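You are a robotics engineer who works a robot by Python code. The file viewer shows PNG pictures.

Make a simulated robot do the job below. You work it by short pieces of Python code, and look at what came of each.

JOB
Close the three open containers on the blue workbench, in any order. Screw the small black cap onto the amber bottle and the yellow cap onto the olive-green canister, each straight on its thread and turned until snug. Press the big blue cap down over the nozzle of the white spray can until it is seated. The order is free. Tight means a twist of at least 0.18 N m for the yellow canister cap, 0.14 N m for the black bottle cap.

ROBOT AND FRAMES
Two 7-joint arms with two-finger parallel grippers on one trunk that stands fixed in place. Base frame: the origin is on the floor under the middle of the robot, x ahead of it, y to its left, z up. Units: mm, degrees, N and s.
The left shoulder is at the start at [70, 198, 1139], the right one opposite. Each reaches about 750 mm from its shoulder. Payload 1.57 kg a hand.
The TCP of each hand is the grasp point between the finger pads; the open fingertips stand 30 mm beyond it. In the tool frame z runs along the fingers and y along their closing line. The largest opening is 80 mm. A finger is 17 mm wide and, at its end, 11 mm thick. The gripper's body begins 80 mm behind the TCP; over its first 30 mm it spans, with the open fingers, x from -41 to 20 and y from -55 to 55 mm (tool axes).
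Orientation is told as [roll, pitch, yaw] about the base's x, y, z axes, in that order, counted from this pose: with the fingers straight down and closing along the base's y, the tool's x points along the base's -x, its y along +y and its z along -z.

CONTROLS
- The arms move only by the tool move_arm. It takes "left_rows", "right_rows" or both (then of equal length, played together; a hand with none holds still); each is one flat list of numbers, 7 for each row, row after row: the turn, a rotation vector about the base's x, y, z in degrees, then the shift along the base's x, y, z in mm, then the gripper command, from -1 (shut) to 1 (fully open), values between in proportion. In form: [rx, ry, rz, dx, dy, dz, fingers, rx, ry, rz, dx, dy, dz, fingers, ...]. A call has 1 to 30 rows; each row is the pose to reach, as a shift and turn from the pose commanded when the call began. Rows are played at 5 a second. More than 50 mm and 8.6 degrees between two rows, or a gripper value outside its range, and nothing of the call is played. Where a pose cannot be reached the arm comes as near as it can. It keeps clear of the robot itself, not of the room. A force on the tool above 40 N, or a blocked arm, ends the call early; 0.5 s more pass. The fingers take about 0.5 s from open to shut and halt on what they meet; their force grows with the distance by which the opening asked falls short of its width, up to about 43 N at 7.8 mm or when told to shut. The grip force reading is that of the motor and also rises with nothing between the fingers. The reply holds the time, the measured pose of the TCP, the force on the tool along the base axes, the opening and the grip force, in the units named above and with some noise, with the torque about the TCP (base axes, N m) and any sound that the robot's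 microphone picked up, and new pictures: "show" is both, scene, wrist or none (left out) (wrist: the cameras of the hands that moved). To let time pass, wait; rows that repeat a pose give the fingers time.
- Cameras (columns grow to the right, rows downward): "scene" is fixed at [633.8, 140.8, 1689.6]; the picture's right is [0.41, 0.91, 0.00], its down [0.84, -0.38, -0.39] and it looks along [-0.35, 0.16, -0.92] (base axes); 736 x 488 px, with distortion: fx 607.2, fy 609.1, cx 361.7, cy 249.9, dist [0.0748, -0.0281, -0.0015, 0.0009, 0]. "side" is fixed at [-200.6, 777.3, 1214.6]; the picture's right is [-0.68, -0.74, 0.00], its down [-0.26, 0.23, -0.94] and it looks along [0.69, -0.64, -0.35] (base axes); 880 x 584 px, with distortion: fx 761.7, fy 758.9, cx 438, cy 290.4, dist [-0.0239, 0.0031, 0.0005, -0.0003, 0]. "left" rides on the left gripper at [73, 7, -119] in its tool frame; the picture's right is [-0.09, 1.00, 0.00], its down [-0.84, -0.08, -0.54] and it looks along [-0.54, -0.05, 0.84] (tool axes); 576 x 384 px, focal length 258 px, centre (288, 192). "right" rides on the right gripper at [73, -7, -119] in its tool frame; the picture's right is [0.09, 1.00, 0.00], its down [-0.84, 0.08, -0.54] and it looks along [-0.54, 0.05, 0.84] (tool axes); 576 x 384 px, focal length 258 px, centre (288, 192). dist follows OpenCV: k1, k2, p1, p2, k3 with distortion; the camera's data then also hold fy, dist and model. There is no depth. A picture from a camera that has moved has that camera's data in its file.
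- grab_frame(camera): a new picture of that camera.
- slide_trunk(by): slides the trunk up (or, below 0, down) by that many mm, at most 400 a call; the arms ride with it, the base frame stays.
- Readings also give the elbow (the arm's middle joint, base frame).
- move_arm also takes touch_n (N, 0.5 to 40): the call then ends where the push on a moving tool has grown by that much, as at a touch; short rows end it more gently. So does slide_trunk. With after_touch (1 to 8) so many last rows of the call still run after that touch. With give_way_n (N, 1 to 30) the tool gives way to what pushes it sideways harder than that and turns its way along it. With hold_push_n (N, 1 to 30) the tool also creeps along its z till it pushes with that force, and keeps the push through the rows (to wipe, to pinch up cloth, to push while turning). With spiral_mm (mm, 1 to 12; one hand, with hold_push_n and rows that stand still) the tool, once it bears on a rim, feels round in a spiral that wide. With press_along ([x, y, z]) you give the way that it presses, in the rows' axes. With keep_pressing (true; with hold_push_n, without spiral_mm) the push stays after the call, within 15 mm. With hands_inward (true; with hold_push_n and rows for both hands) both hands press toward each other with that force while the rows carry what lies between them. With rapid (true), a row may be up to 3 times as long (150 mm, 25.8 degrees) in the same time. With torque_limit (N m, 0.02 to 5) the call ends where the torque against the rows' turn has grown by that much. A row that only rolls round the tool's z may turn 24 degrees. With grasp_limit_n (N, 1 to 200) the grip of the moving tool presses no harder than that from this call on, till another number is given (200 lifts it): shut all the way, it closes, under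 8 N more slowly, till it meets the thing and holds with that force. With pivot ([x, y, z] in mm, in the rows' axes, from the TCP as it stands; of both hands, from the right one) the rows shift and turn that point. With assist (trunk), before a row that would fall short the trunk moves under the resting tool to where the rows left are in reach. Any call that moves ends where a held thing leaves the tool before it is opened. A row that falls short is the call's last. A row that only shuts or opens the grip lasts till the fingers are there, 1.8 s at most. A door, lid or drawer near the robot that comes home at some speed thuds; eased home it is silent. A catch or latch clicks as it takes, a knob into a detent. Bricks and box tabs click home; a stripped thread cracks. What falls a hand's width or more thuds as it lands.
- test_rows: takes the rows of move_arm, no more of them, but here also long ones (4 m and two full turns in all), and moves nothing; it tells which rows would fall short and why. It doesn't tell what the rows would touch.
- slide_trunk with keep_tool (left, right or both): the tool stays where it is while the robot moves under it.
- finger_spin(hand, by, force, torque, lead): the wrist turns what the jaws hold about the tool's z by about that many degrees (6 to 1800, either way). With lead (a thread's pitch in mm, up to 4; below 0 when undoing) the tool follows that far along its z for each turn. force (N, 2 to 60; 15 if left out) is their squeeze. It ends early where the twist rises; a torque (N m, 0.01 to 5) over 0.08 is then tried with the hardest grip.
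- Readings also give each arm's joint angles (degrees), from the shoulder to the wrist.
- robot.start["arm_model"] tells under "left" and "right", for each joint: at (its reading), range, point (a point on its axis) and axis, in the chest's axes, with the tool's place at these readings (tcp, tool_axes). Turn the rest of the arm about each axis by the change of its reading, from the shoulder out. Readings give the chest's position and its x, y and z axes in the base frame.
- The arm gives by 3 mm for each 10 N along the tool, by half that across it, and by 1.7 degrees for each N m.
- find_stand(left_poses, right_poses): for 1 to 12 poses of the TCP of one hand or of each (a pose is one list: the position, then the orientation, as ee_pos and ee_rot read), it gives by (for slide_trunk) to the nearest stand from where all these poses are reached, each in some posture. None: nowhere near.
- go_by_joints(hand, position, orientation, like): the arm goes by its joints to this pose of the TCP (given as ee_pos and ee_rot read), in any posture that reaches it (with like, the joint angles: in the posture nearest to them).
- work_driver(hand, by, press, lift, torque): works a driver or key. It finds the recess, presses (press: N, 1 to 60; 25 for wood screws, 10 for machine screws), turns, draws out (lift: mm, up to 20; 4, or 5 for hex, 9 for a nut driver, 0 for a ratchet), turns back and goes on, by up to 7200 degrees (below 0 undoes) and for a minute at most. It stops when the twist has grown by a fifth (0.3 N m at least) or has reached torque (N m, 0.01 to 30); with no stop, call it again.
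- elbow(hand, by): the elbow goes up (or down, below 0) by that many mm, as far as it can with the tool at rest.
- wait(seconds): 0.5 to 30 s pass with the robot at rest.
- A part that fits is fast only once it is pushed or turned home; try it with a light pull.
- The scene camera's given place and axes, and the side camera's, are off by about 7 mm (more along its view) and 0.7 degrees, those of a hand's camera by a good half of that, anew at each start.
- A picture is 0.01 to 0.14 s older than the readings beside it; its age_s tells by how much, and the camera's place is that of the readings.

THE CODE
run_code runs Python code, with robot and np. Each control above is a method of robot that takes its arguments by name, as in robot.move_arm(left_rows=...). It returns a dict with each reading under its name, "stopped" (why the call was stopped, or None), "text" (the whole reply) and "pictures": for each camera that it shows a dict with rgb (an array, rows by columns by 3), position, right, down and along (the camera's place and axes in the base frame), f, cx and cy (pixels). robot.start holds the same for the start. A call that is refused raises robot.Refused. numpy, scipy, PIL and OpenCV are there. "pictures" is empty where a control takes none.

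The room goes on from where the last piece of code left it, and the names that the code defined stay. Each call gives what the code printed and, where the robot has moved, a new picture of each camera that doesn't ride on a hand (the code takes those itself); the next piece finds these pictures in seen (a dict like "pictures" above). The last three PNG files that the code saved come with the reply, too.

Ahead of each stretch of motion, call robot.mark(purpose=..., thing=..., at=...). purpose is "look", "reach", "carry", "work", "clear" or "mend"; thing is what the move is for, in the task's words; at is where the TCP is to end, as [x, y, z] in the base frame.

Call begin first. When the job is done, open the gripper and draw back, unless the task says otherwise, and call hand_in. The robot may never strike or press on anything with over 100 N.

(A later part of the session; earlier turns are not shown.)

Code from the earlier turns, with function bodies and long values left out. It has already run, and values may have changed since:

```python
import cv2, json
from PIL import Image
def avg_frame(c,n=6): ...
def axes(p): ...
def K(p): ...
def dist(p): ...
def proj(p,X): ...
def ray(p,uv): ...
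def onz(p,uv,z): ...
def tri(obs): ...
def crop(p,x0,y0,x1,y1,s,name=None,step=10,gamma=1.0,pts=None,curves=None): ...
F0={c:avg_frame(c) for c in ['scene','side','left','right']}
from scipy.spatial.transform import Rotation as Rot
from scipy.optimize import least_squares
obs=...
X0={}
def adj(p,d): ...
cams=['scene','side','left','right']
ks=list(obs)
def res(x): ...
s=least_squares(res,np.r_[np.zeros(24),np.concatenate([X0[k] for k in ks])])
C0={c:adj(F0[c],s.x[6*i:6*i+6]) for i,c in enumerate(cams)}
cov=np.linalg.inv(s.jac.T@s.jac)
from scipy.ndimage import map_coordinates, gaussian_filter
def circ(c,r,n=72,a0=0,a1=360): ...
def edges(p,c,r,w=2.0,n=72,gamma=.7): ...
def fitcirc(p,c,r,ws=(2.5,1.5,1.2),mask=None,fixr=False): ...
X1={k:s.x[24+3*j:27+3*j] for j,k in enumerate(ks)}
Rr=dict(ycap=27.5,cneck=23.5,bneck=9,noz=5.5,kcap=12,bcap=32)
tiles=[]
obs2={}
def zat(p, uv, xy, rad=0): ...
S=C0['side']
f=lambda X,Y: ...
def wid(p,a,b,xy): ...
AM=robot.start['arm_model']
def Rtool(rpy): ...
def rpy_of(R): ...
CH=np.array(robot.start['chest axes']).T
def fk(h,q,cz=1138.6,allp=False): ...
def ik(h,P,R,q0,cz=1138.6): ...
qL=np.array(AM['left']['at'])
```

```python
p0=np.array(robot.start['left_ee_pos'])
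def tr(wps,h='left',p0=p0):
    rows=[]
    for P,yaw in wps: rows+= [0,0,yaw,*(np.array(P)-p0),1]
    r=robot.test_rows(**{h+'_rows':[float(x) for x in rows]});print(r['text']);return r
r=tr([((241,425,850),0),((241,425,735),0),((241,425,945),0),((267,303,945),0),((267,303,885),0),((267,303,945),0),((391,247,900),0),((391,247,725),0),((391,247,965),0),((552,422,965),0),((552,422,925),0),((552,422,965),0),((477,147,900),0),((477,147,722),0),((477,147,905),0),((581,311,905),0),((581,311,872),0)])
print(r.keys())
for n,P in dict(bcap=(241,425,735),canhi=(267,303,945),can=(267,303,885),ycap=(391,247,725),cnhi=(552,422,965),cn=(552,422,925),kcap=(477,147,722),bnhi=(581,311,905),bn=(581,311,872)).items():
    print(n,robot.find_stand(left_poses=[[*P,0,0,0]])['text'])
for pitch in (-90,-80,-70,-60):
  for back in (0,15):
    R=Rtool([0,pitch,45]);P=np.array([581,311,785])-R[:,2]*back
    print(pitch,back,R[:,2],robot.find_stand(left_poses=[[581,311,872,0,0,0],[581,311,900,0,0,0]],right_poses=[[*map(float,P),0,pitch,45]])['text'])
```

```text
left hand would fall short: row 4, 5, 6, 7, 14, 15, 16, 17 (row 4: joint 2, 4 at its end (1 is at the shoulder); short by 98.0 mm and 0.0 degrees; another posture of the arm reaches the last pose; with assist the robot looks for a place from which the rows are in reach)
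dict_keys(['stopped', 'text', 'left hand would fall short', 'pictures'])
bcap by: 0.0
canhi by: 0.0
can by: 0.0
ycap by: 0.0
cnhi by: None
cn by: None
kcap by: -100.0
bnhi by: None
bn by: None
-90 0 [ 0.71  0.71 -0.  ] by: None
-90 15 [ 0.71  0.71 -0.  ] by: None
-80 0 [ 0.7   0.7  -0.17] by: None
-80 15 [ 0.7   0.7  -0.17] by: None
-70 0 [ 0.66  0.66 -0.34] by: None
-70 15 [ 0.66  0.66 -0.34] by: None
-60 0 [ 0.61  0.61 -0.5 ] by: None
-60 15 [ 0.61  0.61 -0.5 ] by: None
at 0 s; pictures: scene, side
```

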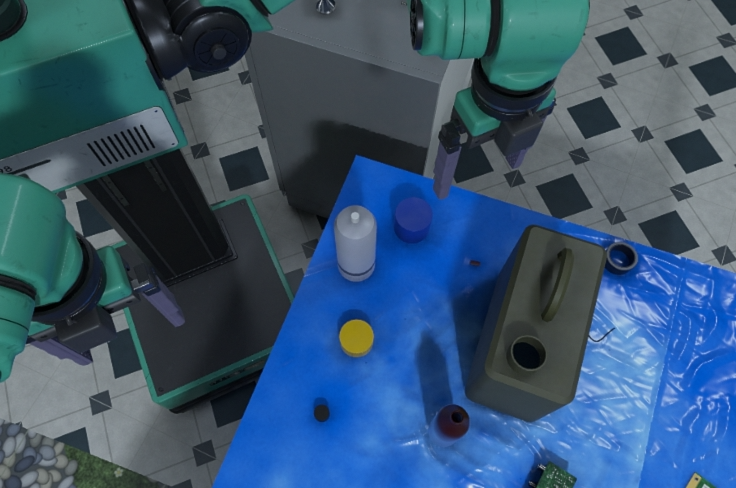

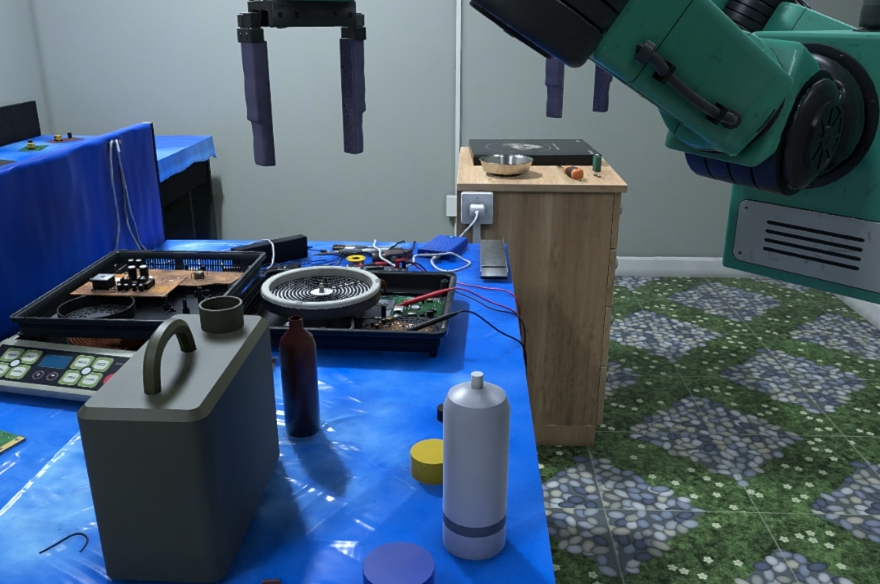

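```python
import time
def rodr(a,t):
    Kx=np.array([[0,-a[2],a[1]],[a[2],0,-a[0]],[-a[1],a[0],0]]);return np.eye(3)+np.sin(t)*Kx+(1-np.cos(t))*Kx@Kx
MM={h:dict(p=np.array(AM[h]['point']),a=np.array(AM[h]['axis'])/np.linalg.norm(AM[h]['axis'],axis=1)[:,None],at=np.array(AM[h]['at']),lo=np.array(AM[h]['range'])[:,0],hi=np.array(AM[h]['range'])[:,1],tcp=np.array(AM[h]['tcp']),T=np.array(AM[h]['tool_axes']).T) for h in AM}
def fkj(h,q,cz):
    m=MM[h];R=CH.copy();t=np.array([3.5,.3,cz]);pts=[];ax=[]
    for i in range(7):
        p=m['p'][i];pts.append(R@p+t);ax.append(R@m['a'][i])
        Ri=rodr(m['a'][i],np.radians(q[i]-m['at'][i]));t=t+R@(p-Ri@p);R=R@Ri
    P=R@m['tcp']+t;pts=np.array(pts);ax=np.array(ax)
    return P,R@m['T'],np.vstack([np.cross(ax,P-pts).T,200*ax.T]),pts
def ik2(h,P,R,q0,cz,it=60,centre=1.):
    m=MM[h];q=np.array(q0,float);mid=(m['lo']+m['hi'])/2;hr=(m['hi']-m['lo'])/2
    for k in range(it):
        p,r,J,pts=fkj(h,q,cz);e=np.r_[P-p,200*Rot.from_matrix(R@r.T).as_rotvec()]
        Ji=J.T@np.linalg.inv(J@J.T+25*np.eye(6));dq=np.degrees(Ji@e)
        if k<it-8:
            u=(q-mid)/hr;dq+=(np.eye(7)-Ji@J)@(-25*centre*u**7)
        dq*=min(1,20/abs(dq).max());q=np.clip(q+dq,m['lo'],m['hi'])
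    return q,np.linalg.norm(e),pts
rng=np.random.default_rng(0)
def sols(h,P,R,cz,n=25):
    out=[];m=MM[h]
    for i in range(n):
        q,e,pts=ik2(h,np.array(P,float),R,rng.uniform(m['lo'],m['hi']),cz)
        if e<1 and all(abs(q-o[0]).max()>35 for o in out): out.append((q,np.minimum(q-m['lo'],m['hi']-q).min(),pts[3]))
    return sorted(out,key=lambda o:-o[1])
t=time.time()
for cz in (1138.6,1040):
  print('cz',cz)
  for n,P in dict(bcap=(241,425,735),canhi=(267,303,945),can=(267,303,885),ycap=(391,247,725),cnhi=(552,422,965),cn=(552,422,925),kcap=(477,147,722),bn=(581,311,872)).items():
    print(n)
    for q,mg,el in sols('left',P,Rtool([0,0,0]),cz)[:5]: print('    ',q.round(),round(mg),el.round())
print(time.time()-t)
```

```text
cz 1138.6
bcap
     [-39.  31.  26. 122.  40. -91.  -3.] 22 [-41. 337. 962.]
     [ 17. 106. -74. 125.  66. -36.  34.] 19 [  65.  444. 1184.]
     [ -34.   28.   42.  105. -138.   93.  153.] 19 [-32. 332. 953.]
     [ 78. -10. 117. 102. -71. -65. -99.] 13 [ 313.  179. 1074.]
     [ 81. -10. 128. 124. 122.  64.  56.] 13 [ 315.  173. 1084.]
canhi
can
     [  64.  108.  -77.  131.  -92.   76. -156.] 13 [  28.  443. 1167.]
ycap
     [ 30.  61. -62. 113.  54. -76.  50.] 31 [ 153.  403. 1020.]
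     [  64.   62.  -96.   90. -104.   62. -148.] 24 [ 197.  405. 1075.]
     [   1.   12.   -9.  105.   12. -104.   12.] 11 [101. 245. 894.]
     [  9. -23.  36. 108. 156. 100. 140.] 0 [130. 115. 909.]
cnhi
     [100.   4. 100.  51.  75.  88. 126.] 27 [ 315.  242. 1178.]
     [ 93.  47. -87.  51.  88. -95.   5.] 20 [ 262.  360. 1150.]
     [ 89.  10.  62.  19. -63. -98. -27.] 17 [ 313.  265. 1149.]
     [ 94.  40. -87.  17. -94.  94. 157.] 15 [ 279.  338. 1155.]
cn
     [ 93.   3.  97.  52.  83.  86. 125.] 26 [ 319.  238. 1150.]
     [ 87.  47. -84.  52.  86. -91.   5.] 24 [ 261.  362. 1131.]
     [ 90.   9.  92.  19. -92. -89. -28.] 17 [ 313.  263. 1138.]
     [ 90.  41. -94.  19. -86.  89. 158.] 14 [ 277.  341. 1138.]
kcap
     [ 60.  36. -90.  89.  65. -72.  56.] 43 [ 259.  323. 1029.]
     [  68.   34.  -96.   64.  -99.   66. -147.] 25 [ 277.  313. 1053.]
     [ 24.  10. -31.  81.  21. -97.  29.] 18 [194. 227. 922.]
bn
     [ 84.  37. -91.  57.  88. -84.  20.] 31 [ 286.  326. 1115.]
     [ 74.  -5.  50.  28. -49. -92. -16.] 18 [ 317.  196. 1088.]
     [  65.    2.   13.   36.  -11. -100.   -9.] 15 [ 308.  213. 1057.]
     [ 84. -12.  91.  57.  94.  85. 135.] 11 [ 319.  172. 1111.]
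cz 1040
bcap
     [156.  31. 123. 131.  24.  12.  94.] 13 [ 166.  346. 1219.]
     [ -47.   40.   43.  136.   56. -102.    5.] 8 [-48. 371. 903.]
     [-14. 140. -59. 121. -23.  19. 135.] 7 [ 126.  377. 1207.]
     [ 56. 120. -89. 137.  80. -58.  20.] 7 [ -14.  427. 1099.]
     [112.  -6. 124. 137.  98.  53.  53.] 7 [ 310.  193. 1118.]
canhi
     [  55.  113.  -37.  126.  -67.   98. -159.] 13 [  16.  433. 1106.]
can
     [  61.  112.  -54.  131.  -76.   90. -158.] 13 [  13.  437. 1090.]
ycap
     [  75.   70.  -92.  102.  -99.   75. -147.] 25 [ 178.  423. 1011.]
     [ 64.  73. -85. 126.  72. -79.  55.] 18 [163. 427. 998.]
     [ -53.  129.   20.  103.  -72.   49. -149.] 13 [ 218.  386. 1117.]
cnhi
     [ 109.   34. -101.   30.   98. -103.   -5.] 12 [ 283.  314. 1106.]
cn
     [106.   7.  98.  43.  72.  95. 130.] 20 [ 307.  257. 1104.]
     [ 105.   42. -100.   44.   98.  -98.    2.] 17 [ 268.  345. 1089.]
     [-65. 143.  52.  42. 119. -91.  -2.] 1 [ 270.  331. 1116.]
kcap
     [ 75.  43. -93. 102.  77. -80.  60.] 35 [265. 348. 989.]
     [  79.   41.  -95.   77.  -96.   77. -143.] 29 [275. 339. 999.]
bn
     [ 99.  37. -97.  57.  97. -92.  20.] 23 [ 284.  327. 1069.]
     [ 96.  -8.  98.  27. -99. -93. -19.] 15 [ 321.  191. 1065.]
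     [  87.   -6.   59.   28.  -61. -101.  -18.] 14 [ 322.  193. 1041.]
     [ 85. -10.  70.  57. 105. 103. 136.] 12 [ 321.  178. 1026.]
     [  75.   29.  -45.   54.   55. -110.   14.] 5 [297. 299. 998.]
7.584325075149536
at 0 s; pictures: none, as the robot has not moved
```

```python
def ik_el(h,P,R,q0,cz,ez):
    m=MM[h]
    def f(q):
        p,r,J,pts=fkj(h,q,cz);return np.r_[p-P,200*Rot.from_matrix(r@R.T).as_rotvec(),.05*(pts[3,2]-ez)]
    s=least_squares(f,np.clip(q0,m['lo']+.1,m['hi']-.1),bounds=(m['lo'],m['hi']));return s.x,np.linalg.norm(s.fun[:6])
def links(q,cz,h='left'):
    p,r,J,pts=fkj(h,q,cz);a5=J[3:,4]/200;end=pts[4]+a5*((pts[5]-pts[4])@a5)
    return [pts[1],pts[3],pts[4],end,pts[5],p-r[:,2]*80]
def segd(a,b,x):
    t=np.clip((x-a)@(b-a)/((b-a)@(b-a)),0,1);return np.linalg.norm(a+t*(b-a)-x)
def clear(q,cz,x=np.array([266.5,302.5,886])):
    L=links(q,cz);return np.array([segd(L[i],L[i+1],x) for i in range(5)]).round()
cz=1138.6
for ez in (1100,1140,1180):
    qa,e=ik_el('left',np.array([391,247,835]),Rtool([0,0,90]),np.array([70,60,-90,115,75,-75,140.]),cz,ez)
    print('ez',ez,qa.round(),round(e,2),clear(qa,cz))
    for t in np.linspace(0,1,7):
        q=qL+t*(qa-qL);p,r,J,pts=fkj('left',q,cz);print('    ',p.round(),rpy_of(r).round(),pts[3].round(),clear(q,cz))
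    q=qa
    for P,yaw in [((391,247,780),90),((391,247,728),90),((391,247,850),100),((430,290,960),120),((552,422,960),150),((552,422,925),150)]:
        q,e,pts=ik2('left',np.array(P,float),Rtool([0,0,yaw]),q,cz,centre=0);print('   ->',P,q.round(),round(e,1),pts[3].round(),clear(q,cz))
print('cabinet',onz(C0['scene'],(290,207),0), [onz(C0['scene'],(441,82),z).round() for z in (700,800,900)],[onz(C0['scene'],(243,25),z).round() for z in (700,800,900)])
```

```text
ez 1100 [ 65.  73. -84. 127.  74. -80. 145.] 0.0 [266. 206. 177. 198. 139.]
     [ 370.  404. 1130.] [ 0. -0.  0.] [  89.  424. 1246.] [337. 418. 424. 464. 355.]
     [ 367.  429. 1070.] [-0.  1. 24.] [  80.  437. 1214.] [335. 391. 387. 410. 310.]
     [ 369.  428. 1007.] [ 0.  2. 43.] [  81.  445. 1181.] [330. 353. 339. 353. 260.]
     [376. 404. 948.] [ 2.  3. 59.] [  91.  447. 1151.] [319. 311. 287. 296. 209.]
     [385. 360. 899.] [ 2.  3. 72.] [ 110.  445. 1126.] [303. 270. 238. 247. 165.]
     [392. 304. 862.] [ 2.  1. 82.] [ 134.  439. 1108.] [284. 233. 200. 213. 140.]
     [391. 247. 835.] [ 0.  0. 90.] [ 162.  428. 1100.] [266. 206. 177. 198. 139.]
   -> (391, 247, 780) [ 60.  70. -88. 122.  66. -73. 145.] 0.0 [ 169.  422. 1083.] [249. 175. 134. 157. 136.]
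   -> (391, 247, 728) [ 55.  65. -92. 114.  61. -67. 145.] 0.0 [ 178.  412. 1063.] [226. 144.  95. 128. 136.]
   -> (391, 247, 850) [ 66.  74. -82. 128.  76. -83. 155.] 0.0 [ 160.  430. 1104.] [269. 213. 188. 210. 143.]
   -> (430, 290, 960) [ 79.  73. -71. 118.  91. -98. 165.] 0.0 [ 170.  428. 1128.] [282. 269. 267. 314. 225.]
   -> (552, 422, 960) [ 86.  46. -74.  51.  79. -99. 154.] 0.0 [ 264.  358. 1133.] [252. 253. 281. 404. 346.]
   -> (552, 422, 925) [ 82.  47. -74.  52.  80. -94. 155.] 0.0 [ 261.  360. 1119.] [240. 240. 262. 380. 332.]
ez 1140 [  98.   72. -119.  127.   79.  -72.  147.] 0.0 [288. 232. 188. 196. 139.]
     [ 370.  404. 1130.] [ 0. -0.  0.] [  89.  424. 1246.] [337. 418. 424. 464. 355.]
     [ 365.  431. 1065.] [-2.  1. 25.] [  74.  438. 1211.] [335. 391. 386. 408. 307.]
     [370. 422. 996.] [-3.  4. 45.] [  75.  446. 1175.] [329. 349. 334. 347. 251.]
     [383. 384. 936.] [-3.  7. 60.] [  91.  448. 1146.] [317. 305. 279. 288. 197.]
     [395. 330. 891.] [-1.  7. 72.] [ 117.  444. 1128.] [301. 266. 233. 242. 159.]
     [398. 278. 858.] [ 0.  5. 81.] [ 147.  436. 1126.] [289. 240. 204. 214. 144.]
     [391. 247. 835.] [ 0. -0. 90.] [ 174.  427. 1140.] [288. 232. 188. 196. 139.]
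   -> (391, 247, 780) [  91.   67. -123.  122.   72.  -63.  149.] 0.0 [ 190.  418. 1127.] [273. 202. 145. 154. 136.]
   -> (391, 247, 728) [  85.   62. -126.  115.   68.  -55.  151.] 0.0 [ 208.  406. 1110.] [252. 172. 108. 123. 136.]
   -> (391, 247, 850) [ 101.   72. -119.  129.   81.  -74.  157.] 0.0 [ 170.  428. 1145.] [292. 240. 200. 209. 143.]
   -> (430, 290, 960) [ 113.   73. -110.  118.   97.  -89.  164.] 0.0 [ 166.  428. 1170.] [306. 298. 289. 314. 225.]
   -> (552, 422, 960) [ 103.   46. -109.   51.  103.  -88.  154.] 0.0 [ 262.  357. 1173.] [284. 293. 313. 405. 346.]
   -> (552, 422, 925) [  99.   46. -110.   52.  103.  -84.  154.] 0.0 [ 262.  359. 1160.] [274. 280. 295. 381. 332.]
ez 1180 [ 120.   65. -143.  128.   84.  -62.  148.] 0.0 [306. 257. 194. 196. 139.]
     [ 370.  404. 1130.] [ 0. -0.  0.] [  89.  424. 1246.] [337. 418. 424. 464. 355.]
     [ 367.  427. 1057.] [-5.  1. 26.] [  72.  440. 1205.] [335. 387. 382. 403. 300.]
     [379. 403. 983.] [-8.  6. 45.] [  78.  447. 1165.] [326. 339. 323. 336. 237.]
     [397. 345. 924.] [-7. 11. 58.] [ 103.  446. 1137.] [310. 291. 266. 278. 185.]
     [407. 281. 884.] [-4. 12. 68.] [ 137.  439. 1129.] [295. 257. 228. 240. 161.]
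     [403. 241. 855.] [-1.  8. 78.] [ 169.  429. 1145.] [292. 246. 209. 218. 155.]
     [391. 247. 835.] [-0.  0. 90.] [ 187.  416. 1180.] [306. 257. 194. 196. 139.]
   -> (391, 247, 780) [ 111.   59. -145.  122.   78.  -53.  152.] 0.0 [ 211.  404. 1167.] [292. 227. 150. 152. 136.]
   -> (391, 247, 728) [ 101.   54. -146.  115.   73.  -45.  155.] 0.0 [ 233.  389. 1146.] [271. 196. 114. 119. 136.]
   -> (391, 247, 850) [ 124.   66. -144.  129.   86.  -64.  158.] 0.0 [ 182.  418. 1186.] [310. 266. 207. 208. 143.]
   -> (430, 290, 960) [ 137.   67. -137.  118.  104.  -80.  163.] 0.0 [ 165.  419. 1211.] [323. 325. 305. 315. 225.]
   -> (552, 422, 960) [ 111.   41. -130.   49.  119.  -82.  151.] 0.0 [ 266.  344. 1196.] [298. 313. 331. 407. 346.]
   -> (552, 422, 925) [ 108.   41. -130.   50.  119.  -78.  151.] 0.0 [ 269.  346. 1183.] [289. 300. 312. 383. 332.]
cabinet [-246.   306.4    0. ] [array([-15., 618., 700.]), array([ 50., 570., 800.]), array([115., 522., 900.])] [array([-313.,  309.,  700.]), array([-218.,  293.,  800.]), array([-123.,  276.,  900.])]
at 0 s; pictures: none, as the robot has not moved
```

```python
def show(r):
    print({k:v for k,v in r.items() if k not in('pictures','text') and not k.startswith('right') and k!='chest axes'})
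robot.mark(purpose='reach',thing='yellow cap',at=[391,247,728])
r=robot.go_by_joints(hand='left',position=[391,247,840],orientation=[0,0,90],like=[85,73,-105,127,77,-76,146])
print(r['text'])
shots=[dict(r=robot.start,F=F0)]
def snap(r,cs=('left','scene','side'),n=4):
    F={c:avg_frame(c,n) for c in cs};shots.append(dict(r=r,F=F));return F
F=snap(r)
print({a:b for a,b in F['left'].items() if a!='rgb'})
crop(F['left'],0,0,576,384,2,'a.png',step=20,gamma=.7)
```

```text
clock: 4.0
left_ee_pos: [390.8, 247.8, 839.3]
left_ee_rot: [0.1, -0.1, 89.9]
left_ft_force: [-0.5, 0.4, 0.5]
left_moment: [0.01, -0.01, 0.03]
left_gripper_width: 79.8
left_gripper_force: 0.0
left_joint angles: [81.6, 73.4, -99.9, 128.2, 76.7, -77.7, 146.3]
left_elbow: [165.9, 429.6, 1119.5]
right_ee_pos: [390.6, 7.7, 1132.6]
right_ee_rot: [-0.1, 0.1, 0.0]
right_ft_force: [-0.2, 0.3, 0.0]
right_moment: [0.0, 0.0, -0.04]
right_gripper_width: 79.9
right_gripper_force: 0.1
right_joint angles: [106.6, 14.9, -72.0, 74.6, -79.3, 115.3, -115.3]
right_elbow: [307.0, -237.2, 1215.4]
trunk travel left (down, up): [-712.0, 228.0]
chest position: [3.8, -0.1, 1138.5]
chest axes: [[1.0, 0.0, -0.0025], [0.0, 1.0, -0.001], [0.0025, 0.001, 1.0]]
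{'position': array([384.2, 172.8, 959.5]), 'right': array([-1.  ,  0.09,  0.  ]), 'down': array([0.08, 0.84, 0.54]), 'along': array([ 0.05,  0.54, -0.84]), 'f': 258.3, 'cx': 288.0, 'cy': 192.0, 'age_s': 0.113}
at 4 s; pictures: scene, side, a.png
```

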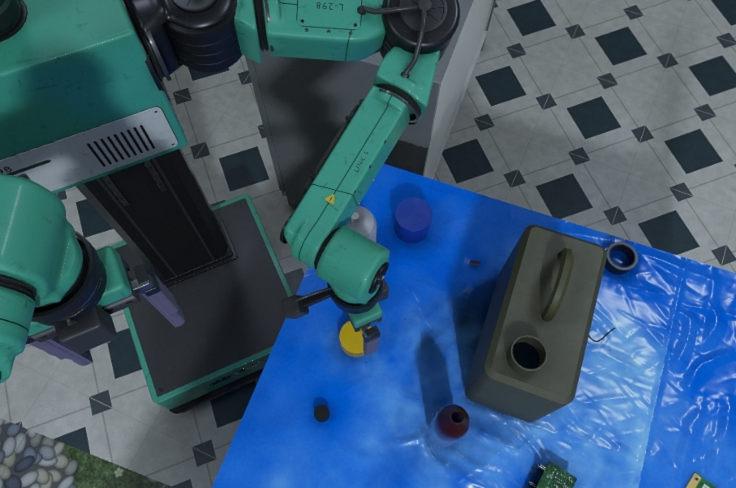

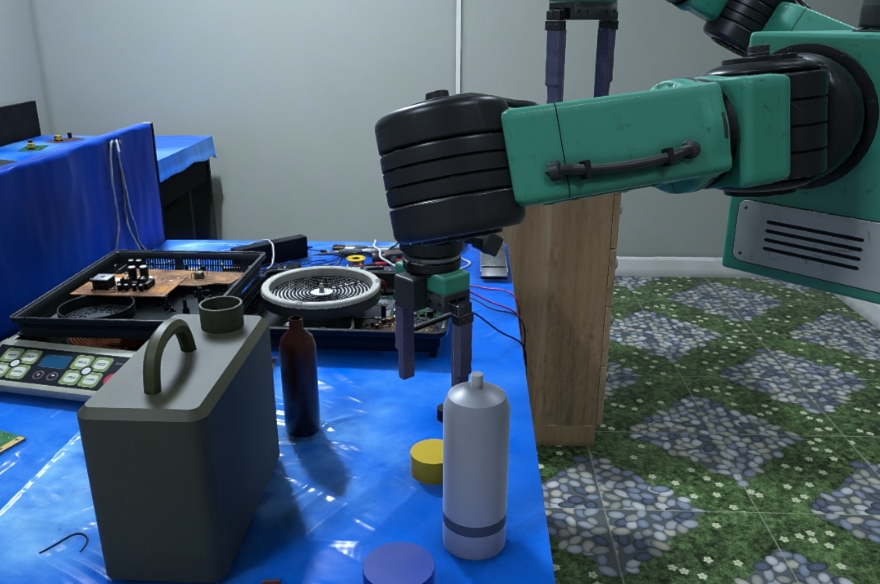

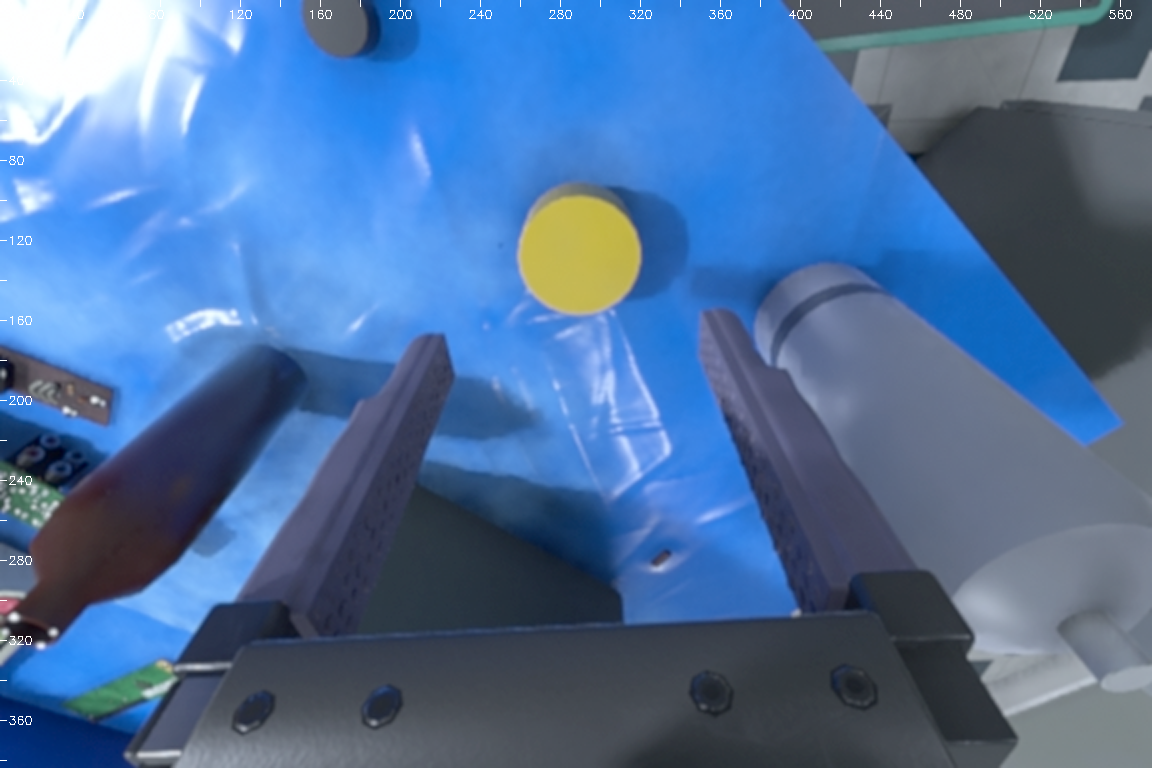

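```python
crop(F['left'],190,140,400,210,5,'a.png',gamma=.6)
a=crop(F['left'],0,280,70,350,8,gamma=.6);b=crop(F['left'],506,290,576,360,8,gamma=.6)
Image.fromarray(np.hstack([a,b])).save('b.png')
crop(F['side'],385,300,495,400,9,'c.png',gamma=.6)
p=F['left']
for k in ('ycap','kcap'):
    c0=onz(p,dict(ycap=(289,127),kcap=(167,10))[k],X1[k][2]);cc,rr,e,q=fitcirc(p,c0,dict(ycap=28,kcap=12)[k]);print(k,cc,rr,q,proj(p,cc))
```

```text
ycap [389.74 257.04 717.95] 29.656146655485315 0.11401301934500288 [[289.28 129.29]]
kcap [479.22 153.59 704.13] 12.738007202018919 0.0941072249793912 [[167.1    9.73]]
at 4 s; pictures: a.png, b.png, c.png
```

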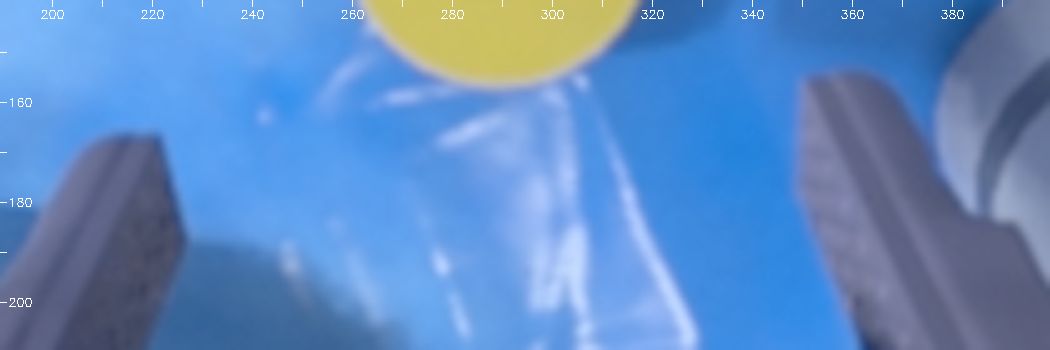

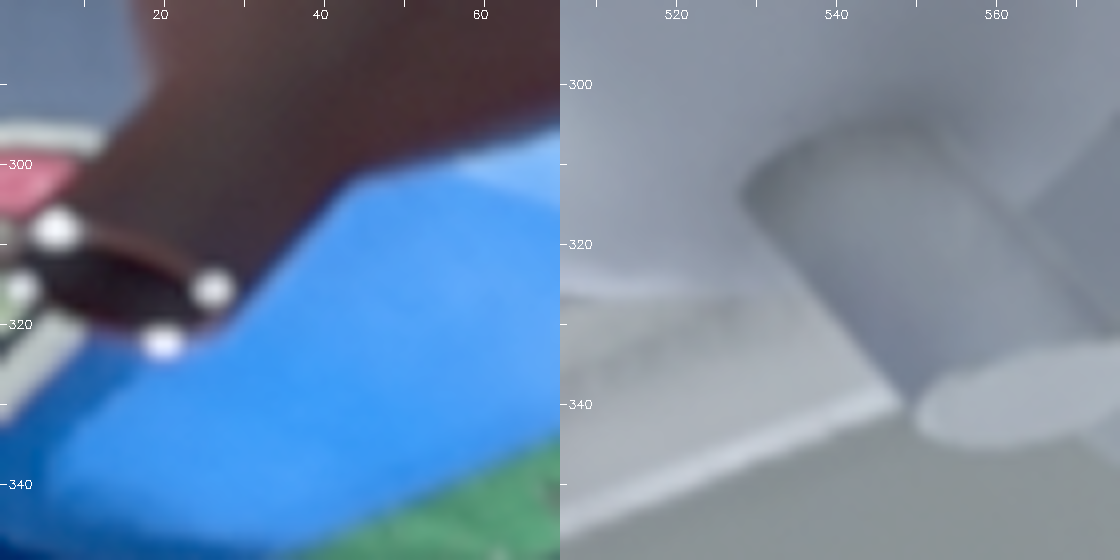

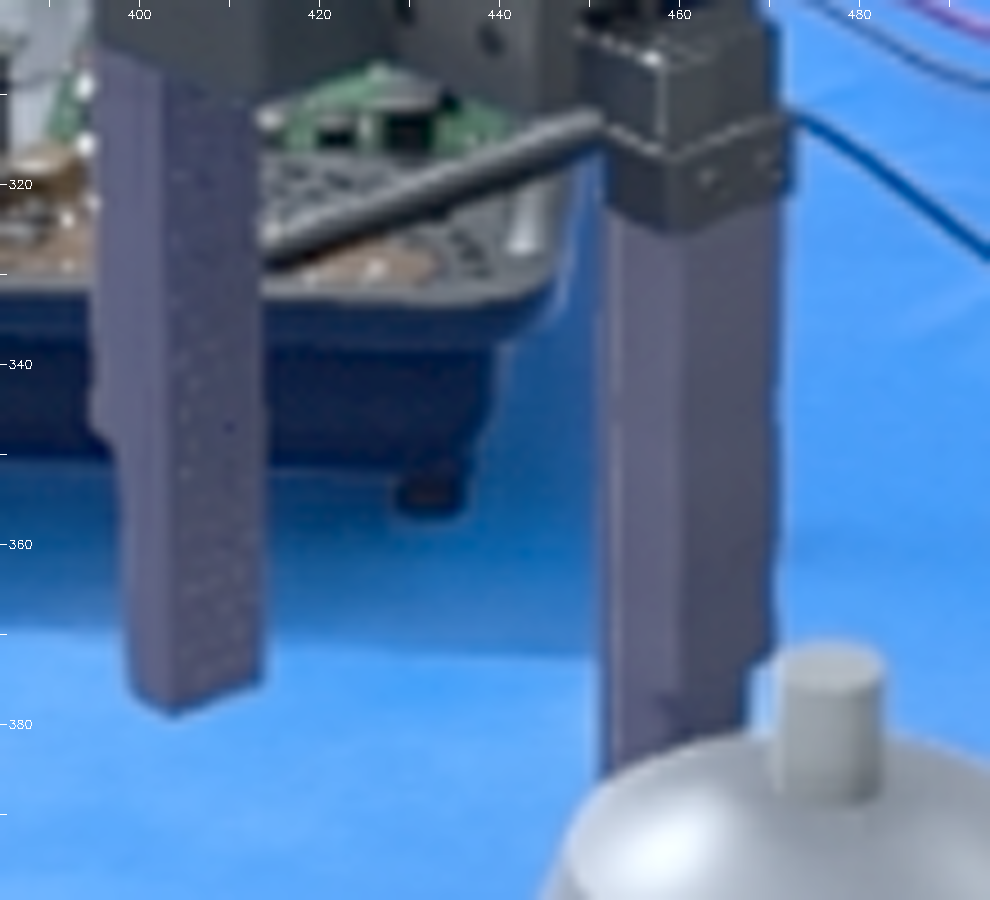

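```python
def adjc(p,d):
    A=axes(p);q=dict(p);q['position']=p['position']+d[:3]@A
    q['right'],q['down'],q['along']=Rot.from_rotvec(np.radians(d[3:])).as_matrix().T@A;return q
def pose(r,h='left'): return np.array(r[h+'_ee_pos'],float),Rtool(r[h+'_ee_rot'])
OB=[] # (shot,cam,key,uv,sigma)
for k in obs:
    for c in obs[k]:
        uv=np.array(obs[k][c],float)
        if k in obs2 and k not in('kcap',): uv=(uv+obs2[k][c])/2 if k in('bneck',) or (k=='ycap' and c in('left','right')) else obs2[k][c]
        OB.append((0,c,k,uv,.5))
OB+=[(1,'left','ycap',(289.28,129.29),.4),(1,'left','kcap',(167.1,9.73),.6),(1,'left','chip',(330,279.7),.7),(1,'left','bneck',(14.4,315.3),.6),(1,'left','noz',(565.5,338.5),1.2)]
FT=[(0,'left','left',(1,-1),(221.5,166.2)),(0,'left','left',(-1,-1),(226.8,187.5)),(0,'left','left',(1,1),(350.3,154.2)),(0,'left','left',(-1,1),(348.3,176.5)),
(1,'side','left',(-1,-1),(403.8,379)),(1,'side','left',(1,-1),(413.8,375.5)),(0,'side','left',(-1,-1),(344,151)),(0,'side','left',(1,-1),(353.5,153.3)),(0,'side','left',(1,1),(274.7,164.7)),
(0,'scene','left',(-1,1),(512.6,168)),(0,'scene','right',(-1,-1),(92.3,361.2)),(0,'right','right',(1,1),(354.3,153.5)),(0,'right','right',(-1,1),(349,175.3))]
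def BA(verbose=True):
    global D,X1,CAL
    ks=sorted({o[2] for o in OB})
    def res(x,lab=False):
        d={c:x[6*i:6*i+6] for i,c in enumerate(cams)};r=[];cache={}
        def C(s,c):
            if (s,c) not in cache: cache[s,c]=adjc(shots[s]['F'][c],d[c])
            return cache[s,c]
        for s,c,k,uv,sg in OB:
            j=ks.index(k);e=proj(C(s,c),x[26+3*j:29+3*j])[0]-uv;r+=list(e/sg)
            if lab and abs(e).max()>1.2*sg: print(s,c,k,e)
        for s,c,h,(a,b),uv in FT:
            P,R=pose(shots[s]['r'],h);w=shots[s]['r'][h+'_gripper_width']
            e=proj(C(s,c),P+R@[a*x[24],b*w/2,x[25]])[0]-uv;r+=list(e/.7)
            if lab: print('tip',s,c,h,a,b,e)
        for i,c in enumerate(cams):
            s=1 if i<2 else .6
            r+=list(d[c][:3]/(np.array([4.5,4.5,7])*s))+list(d[c][3:]/(.45*s))
        r+=[(x[24]-8.5)/1,(x[25]-30)/.7]
        return np.array(r)
    s=least_squares(res,np.r_[np.zeros(24),8.5,30,np.concatenate([X1[k] for k in ks])],loss='soft_l1',f_scale=1.5)
    D={c:s.x[6*i:6*i+6] for i,c in enumerate(cams)};sd=np.sqrt(np.diag(np.linalg.inv(s.jac.T@s.jac)))
    if verbose: res(s.x,True);print(s.x[:24].reshape(4,6),s.x[24:26],s.cost)
    for j,k in enumerate(ks): X1[k]=s.x[26+3*j:29+3*j];print(k,X1[k],sd[26+3*j:29+3*j])
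def cam(s,c): return adjc(shots[s]['F'][c],D[c])
BA()
```

```text
0 side cneck [0.65 0.41]
0 left cneck [0.15 0.98]
0 right bneck [ 0.68 -0.3 ]
0 left noz [-1.23 -0.44]
tip 0 left left 1 -1 [ 0.83 -0.23]
tip 0 left left -1 -1 [ 1.07 -0.68]
tip 0 left left 1 1 [-0.65  0.48]
tip 0 left left -1 1 [0.7  0.22]
tip 1 side left -1 -1 [0.41 0.11]
tip 1 side left 1 -1 [ 0.39 -0.31]
tip 0 side left -1 -1 [-1.15 -0.03]
tip 0 side left 1 -1 [-0.44 -0.17]
tip 0 side left 1 1 [ 0.91 -0.33]
tip 0 scene left -1 1 [0.02 0.23]
tip 0 scene right -1 -1 [-0.08 -0.01]
tip 0 right right 1 1 [-0.17 -0.04]
tip 0 right right -1 1 [-0.38  0.14]
[[ 3.2  -5.65  3.79  0.24  0.14  0.27]
 [-4.59 -5.41  8.99  0.2   0.   -0.21]
 [ 3.54 -4.2   0.06  0.36 -0.69  0.09]
 [-3.29  2.27  5.04 -0.08  0.47  0.37]] [ 7.77 29.95] 29.606611156215912
bcap [240.84 424.04 752.05] [0.89 0.85 1.3 ]
bneck [575.92 310.04 858.34] [0.6  0.6  0.96]
chip [350.61 492.56 701.93] [0.72 0.65 1.16]
cneck [547.78 419.7  914.52] [0.76 0.66 1.03]
kcap [473.1  148.87 713.6 ] [0.67 0.47 1.96]
noz [266.17 303.15 892.79] [0.53 0.61 0.87]
ycap [388.34 247.67 727.71] [0.39 0.42 1.1 ]
at 4 s; pictures: none, as the robot has not moved
```

```python
from scipy.interpolate import CubicSpline, PchipInterpolator
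last=r
def g(w): return float(np.clip(w/40-1,-1,1))
def brief(r):
    print('t',r['clock'],'pos',r['left_ee_pos'],'rot',r['left_ee_rot'],'F',r['left_ft_force'],'M',r['left_moment'],'w',r['left_gripper_width'],'gf',r['left_gripper_force'],'\n  q',r['left_joint angles'],'el',r['left_elbow'],'chest',r['chest position'],'stopped',r['stopped'])
    for l in r['text'].split('\n'):
        if not l.startswith(('left_','right_','clock','trunk travel','chest')): print('  >>',l)
def mv(rows,**kw):
    global last
    last=robot.move_arm(left_rows=[float(x) for x in np.ravel(rows)],**kw);brief(last);return last
def ease(n): 
    t=np.arange(1,n+1)/n;return t*t*(3-2*t)
def level(r):
    z=pose(r)[1][:,2];return np.degrees(np.cross(z,[0,0,-1.]))
def line(P,dyaw=0,w=None,w0=None,n=None,lev=True):
    d=np.array(P,float)-last['left_ee_pos'];n=n or int(max(3,np.ceil(np.linalg.norm(d)/24),np.ceil(abs(dyaw)/5.5)))
    rv=(level(last) if lev else np.zeros(3))+[0,0,dyaw];w0=w if w0 is None else w0
    return [[*(rv*s),*(d*s),g(w0+(w-w0)*s)] for s in ease(n)]
rows=line([388.3,247.7,738],w=72,w0=80,n=7)
print(robot.test_rows(left_rows=[float(x) for x in np.ravel(rows)])['text'])
r=mv(rows)
F=snap(r)
p=cam(-1,'left');cc,rr,e,q=fitcirc(p,X1['ycap'],28,ws=(5,2.5,1.5));print(cc,rr,q,proj(p,cc))
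P,R=pose(r);print('in tool',(cc-P)@R)
crop(p,100,60,480,340,3,'a.png',gamma=.7,pts=proj(p,circ(cc,rr)))
```

```text
every row is in reach
t 6.1 pos [388.3, 246.1, 738.7] rot [-0.1, 0.3, 90.0] F [0.3, -0.3, -0.2] M [-0.03, -0.03, 0.01] w 72.0 gf 0.1 
  q [68.7, 66.4, -105.6, 117.3, 64.1, -63.6, 148.1] el [180.6, 418.2, 1088.4] chest [3.8, -0.1, 1138.5] stopped None
  >> left joints allow a turn about the tool's z of: [320.0, -20.0]
[386.58 247.69 727.71] 27.51877688162292 0.24583968393867883 [[285.56 188.51]]
in tool [-1.65  1.74 10.98]
at 6 s; pictures: scene, side, a.png
```

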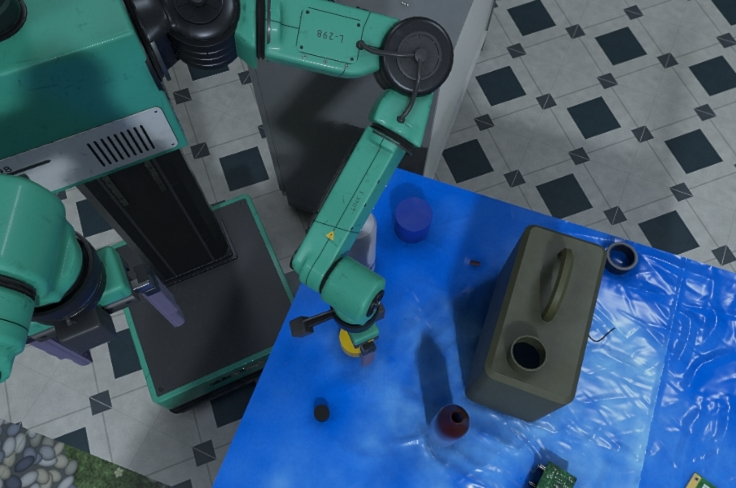

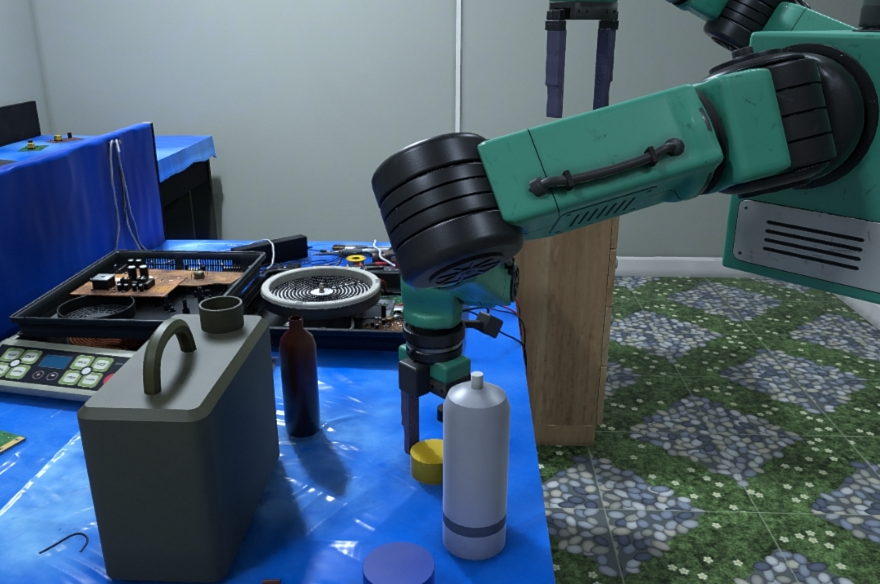

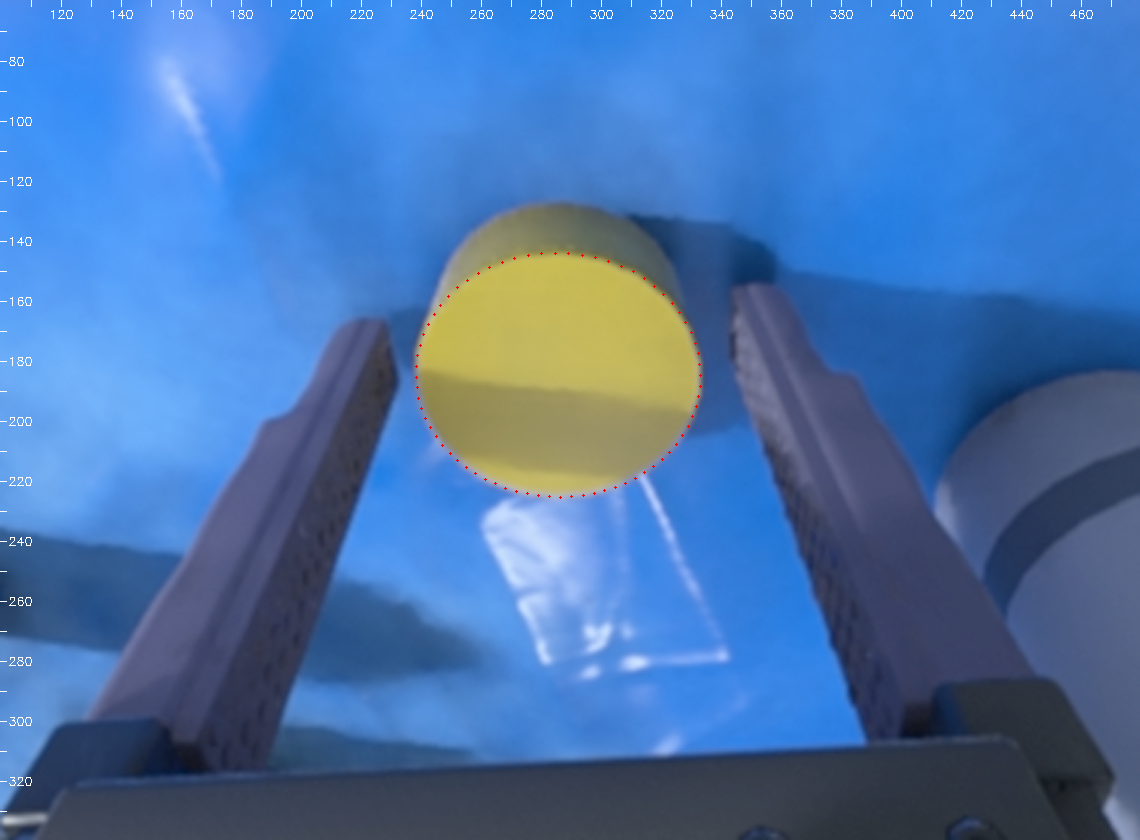

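```python
OB.append((2,'left','ycap',(285.56,188.51),.4))
BA(False)
p=cam(-1,'left');cc,rr,e,q=fitcirc(p,X1['ycap'],28,ws=(3,1.5));print(cc,rr,q,(cc-P)@R)
d=np.r_[(cc-P)[:2],-.7];lv=level(last)*.7;print(d,lv)
r=mv([[*(lv*.7),*(d*.7),g(67)],[*lv,*d,g(62)],[*lv,*d,-1],[*lv,*d,-1]],grasp_limit_n=40)
F=snap(r)
p=cam(-1,'left');cc,rr,e,q=fitcirc(p,X1['ycap'],28,ws=(3,1.5));print(cc,rr,q,proj(p,cc))
P,R=pose(r);print('in tool',(cc-P)@R)
crop(p,180,100,400,260,5,'a.png',gamma=.7,pts=np.r_[proj(p,circ(cc,rr)),proj(p,circ(cc-[0,0,27.5],rr))])
```

```text
bcap [240.61 424.27 751.89] [0.9  0.86 1.28]
bneck [575.96 310.03 858.15] [0.6  0.6  0.97]
chip [350.4  492.85 701.75] [0.72 0.65 1.14]
cneck [547.75 419.82 914.4 ] [0.77 0.65 1.03]
kcap [473.1  148.86 713.46] [0.7  0.47 2.08]
noz [266.05 303.33 892.75] [0.52 0.61 0.87]
ycap [387.74 247.83 727.41] [0.46 0.42 1.02]
[386.85 247.88 727.41] 27.582051199847513 0.25598452854453435 [-1.84  1.47 11.28]
[-1.45  1.78 -0.7 ] [0.21 0.07 0.  ]
t 7.4 pos [386.1, 248.0, 738.3] rot [-0.2, 0.0, 89.9] F [-0.1, 0.3, -0.9] M [-0.02, -0.02, 0.02] w 54.4 gf 42.7 
  q [68.5, 66.7, -105.7, 117.6, 63.6, -63.7, 148.3] el [180.6, 416.1, 1084.5] chest [3.8, -0.1, 1138.5] stopped None
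  >> left joints allow a turn about the tool's z of: [320.0, -20.0]
[386.02 247.99 727.41] 27.49539900716771 0.1840216600458482 [[285.47 187.12]]
in tool [ 0.02  0.12 10.89]
at 7 s; pictures: scene, side, a.png
```

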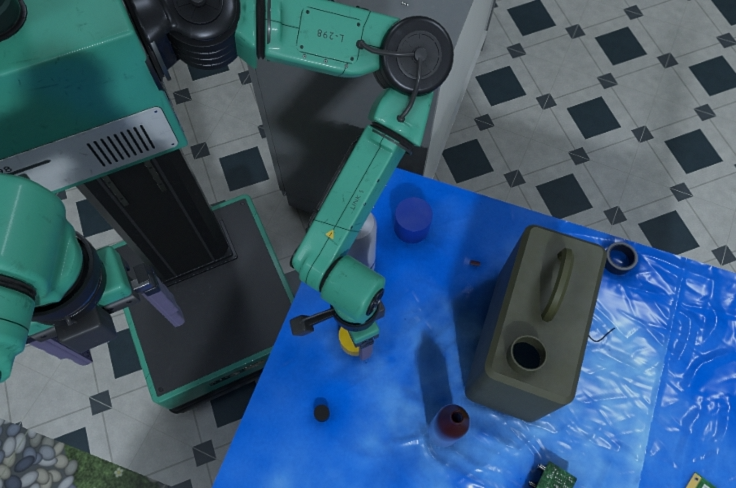

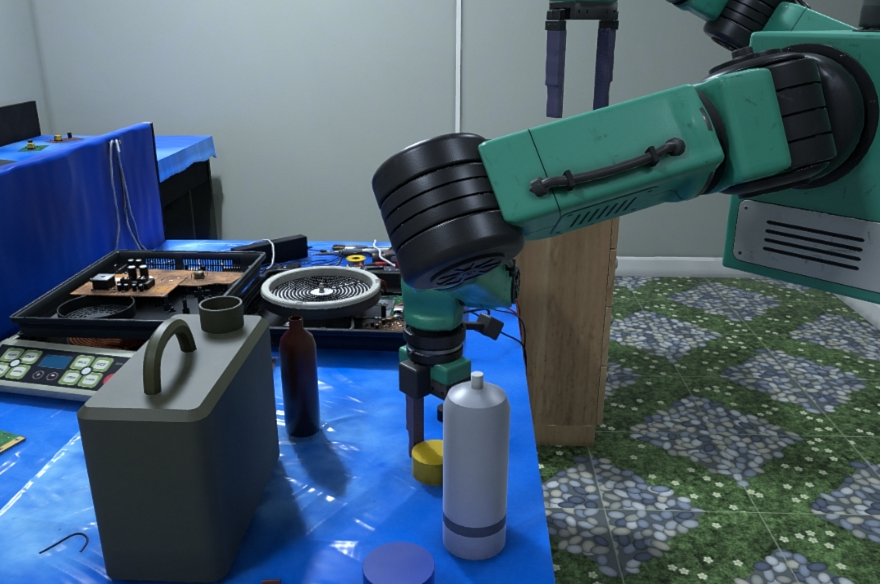

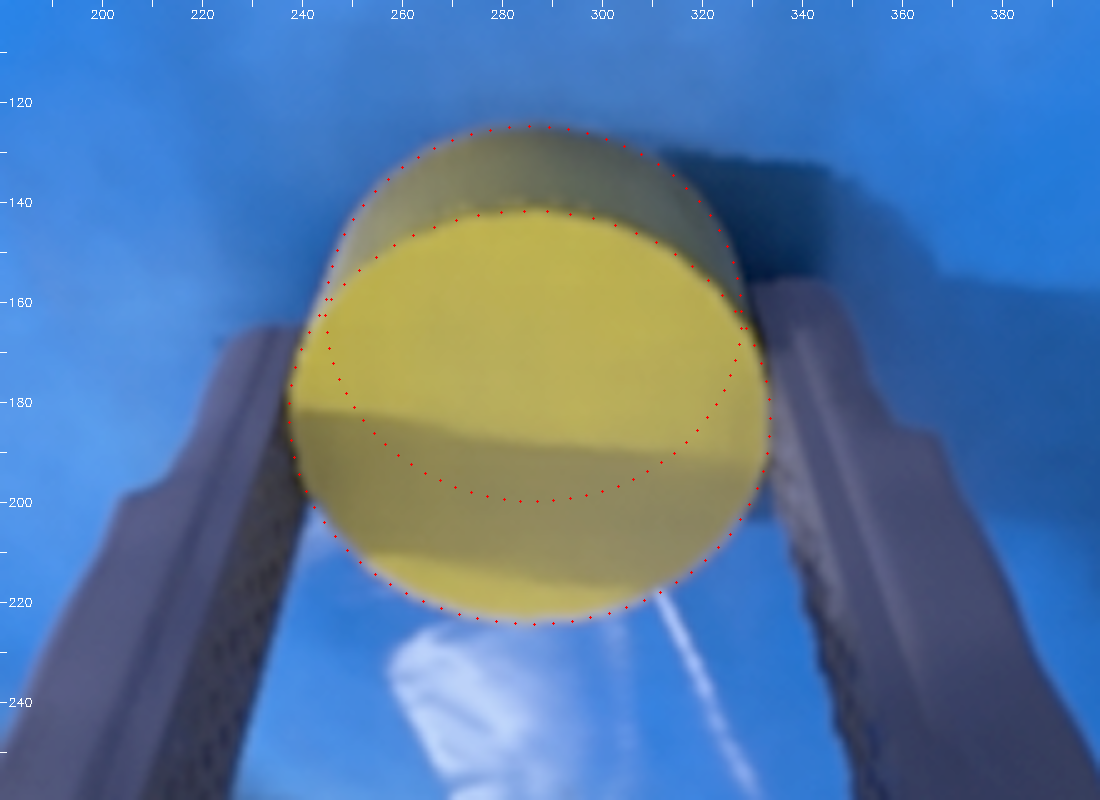

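```python
from math import comb
def bez(ctrl,n):
    ctrl=np.array(ctrl,float);m=len(ctrl)-1;t=np.linspace(0,1,400)
    B=sum(comb(m,i)*((1-t)**(m-i)*t**i)[:,None]*ctrl[i] for i in range(m+1))
    L=np.r_[0,np.cumsum(np.linalg.norm(np.diff(B[:,:3],axis=0),axis=1))];s=ease(n)*L[-1]
    return np.c_[tuple(np.interp(s,L,B[:,k]) for k in range(ctrl.shape[1]))]
def test(rows,**kw):
    t=robot.test_rows(left_rows=[float(x) for x in np.ravel(rows)],**kw)['text'];print(t);return t.startswith('every')
P=np.array(last['left_ee_pos'])
B=bez([[*P,0],[P[0],P[1],930,0],[430,310,985,18],[515,405,985,56]],15)
rows=[[0,0,b[3],*(b[:3]-P),-1] for b in B];print(np.abs(np.diff(rows,axis=0)).max(0))
robot.mark(purpose='carry',thing='yellow cap',at=[548,420,945])
if test(rows):
    r=mv(rows);F=snap(r)
    p=cam(-1,'left');crop(p,150,50,400,250,4,'a.png',gamma=.6,pts=proj(p,circ(X1['cneck'],23)))
```

```text
[ 0.    0.    8.4  19.31 23.53 33.44  0.  ]
every row is in reach
t 11.0 pos [515.4, 406.2, 984.5] rot [-0.1, -0.1, 146.0] F [-1.0, 0.0, 0.4] M [0.06, -0.01, -0.04] w 54.4 gf 43.4 
  q [93.6, 60.0, -84.7, 76.2, 89.5, -98.6, 162.3] el [221.1, 401.5, 1155.3] chest [3.5, 2.0, 1141.9] stopped None
  >> left joints allow a turn about the tool's z of: [330.0, -10.0]
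at 11 s; pictures: scene, side, a.png
```

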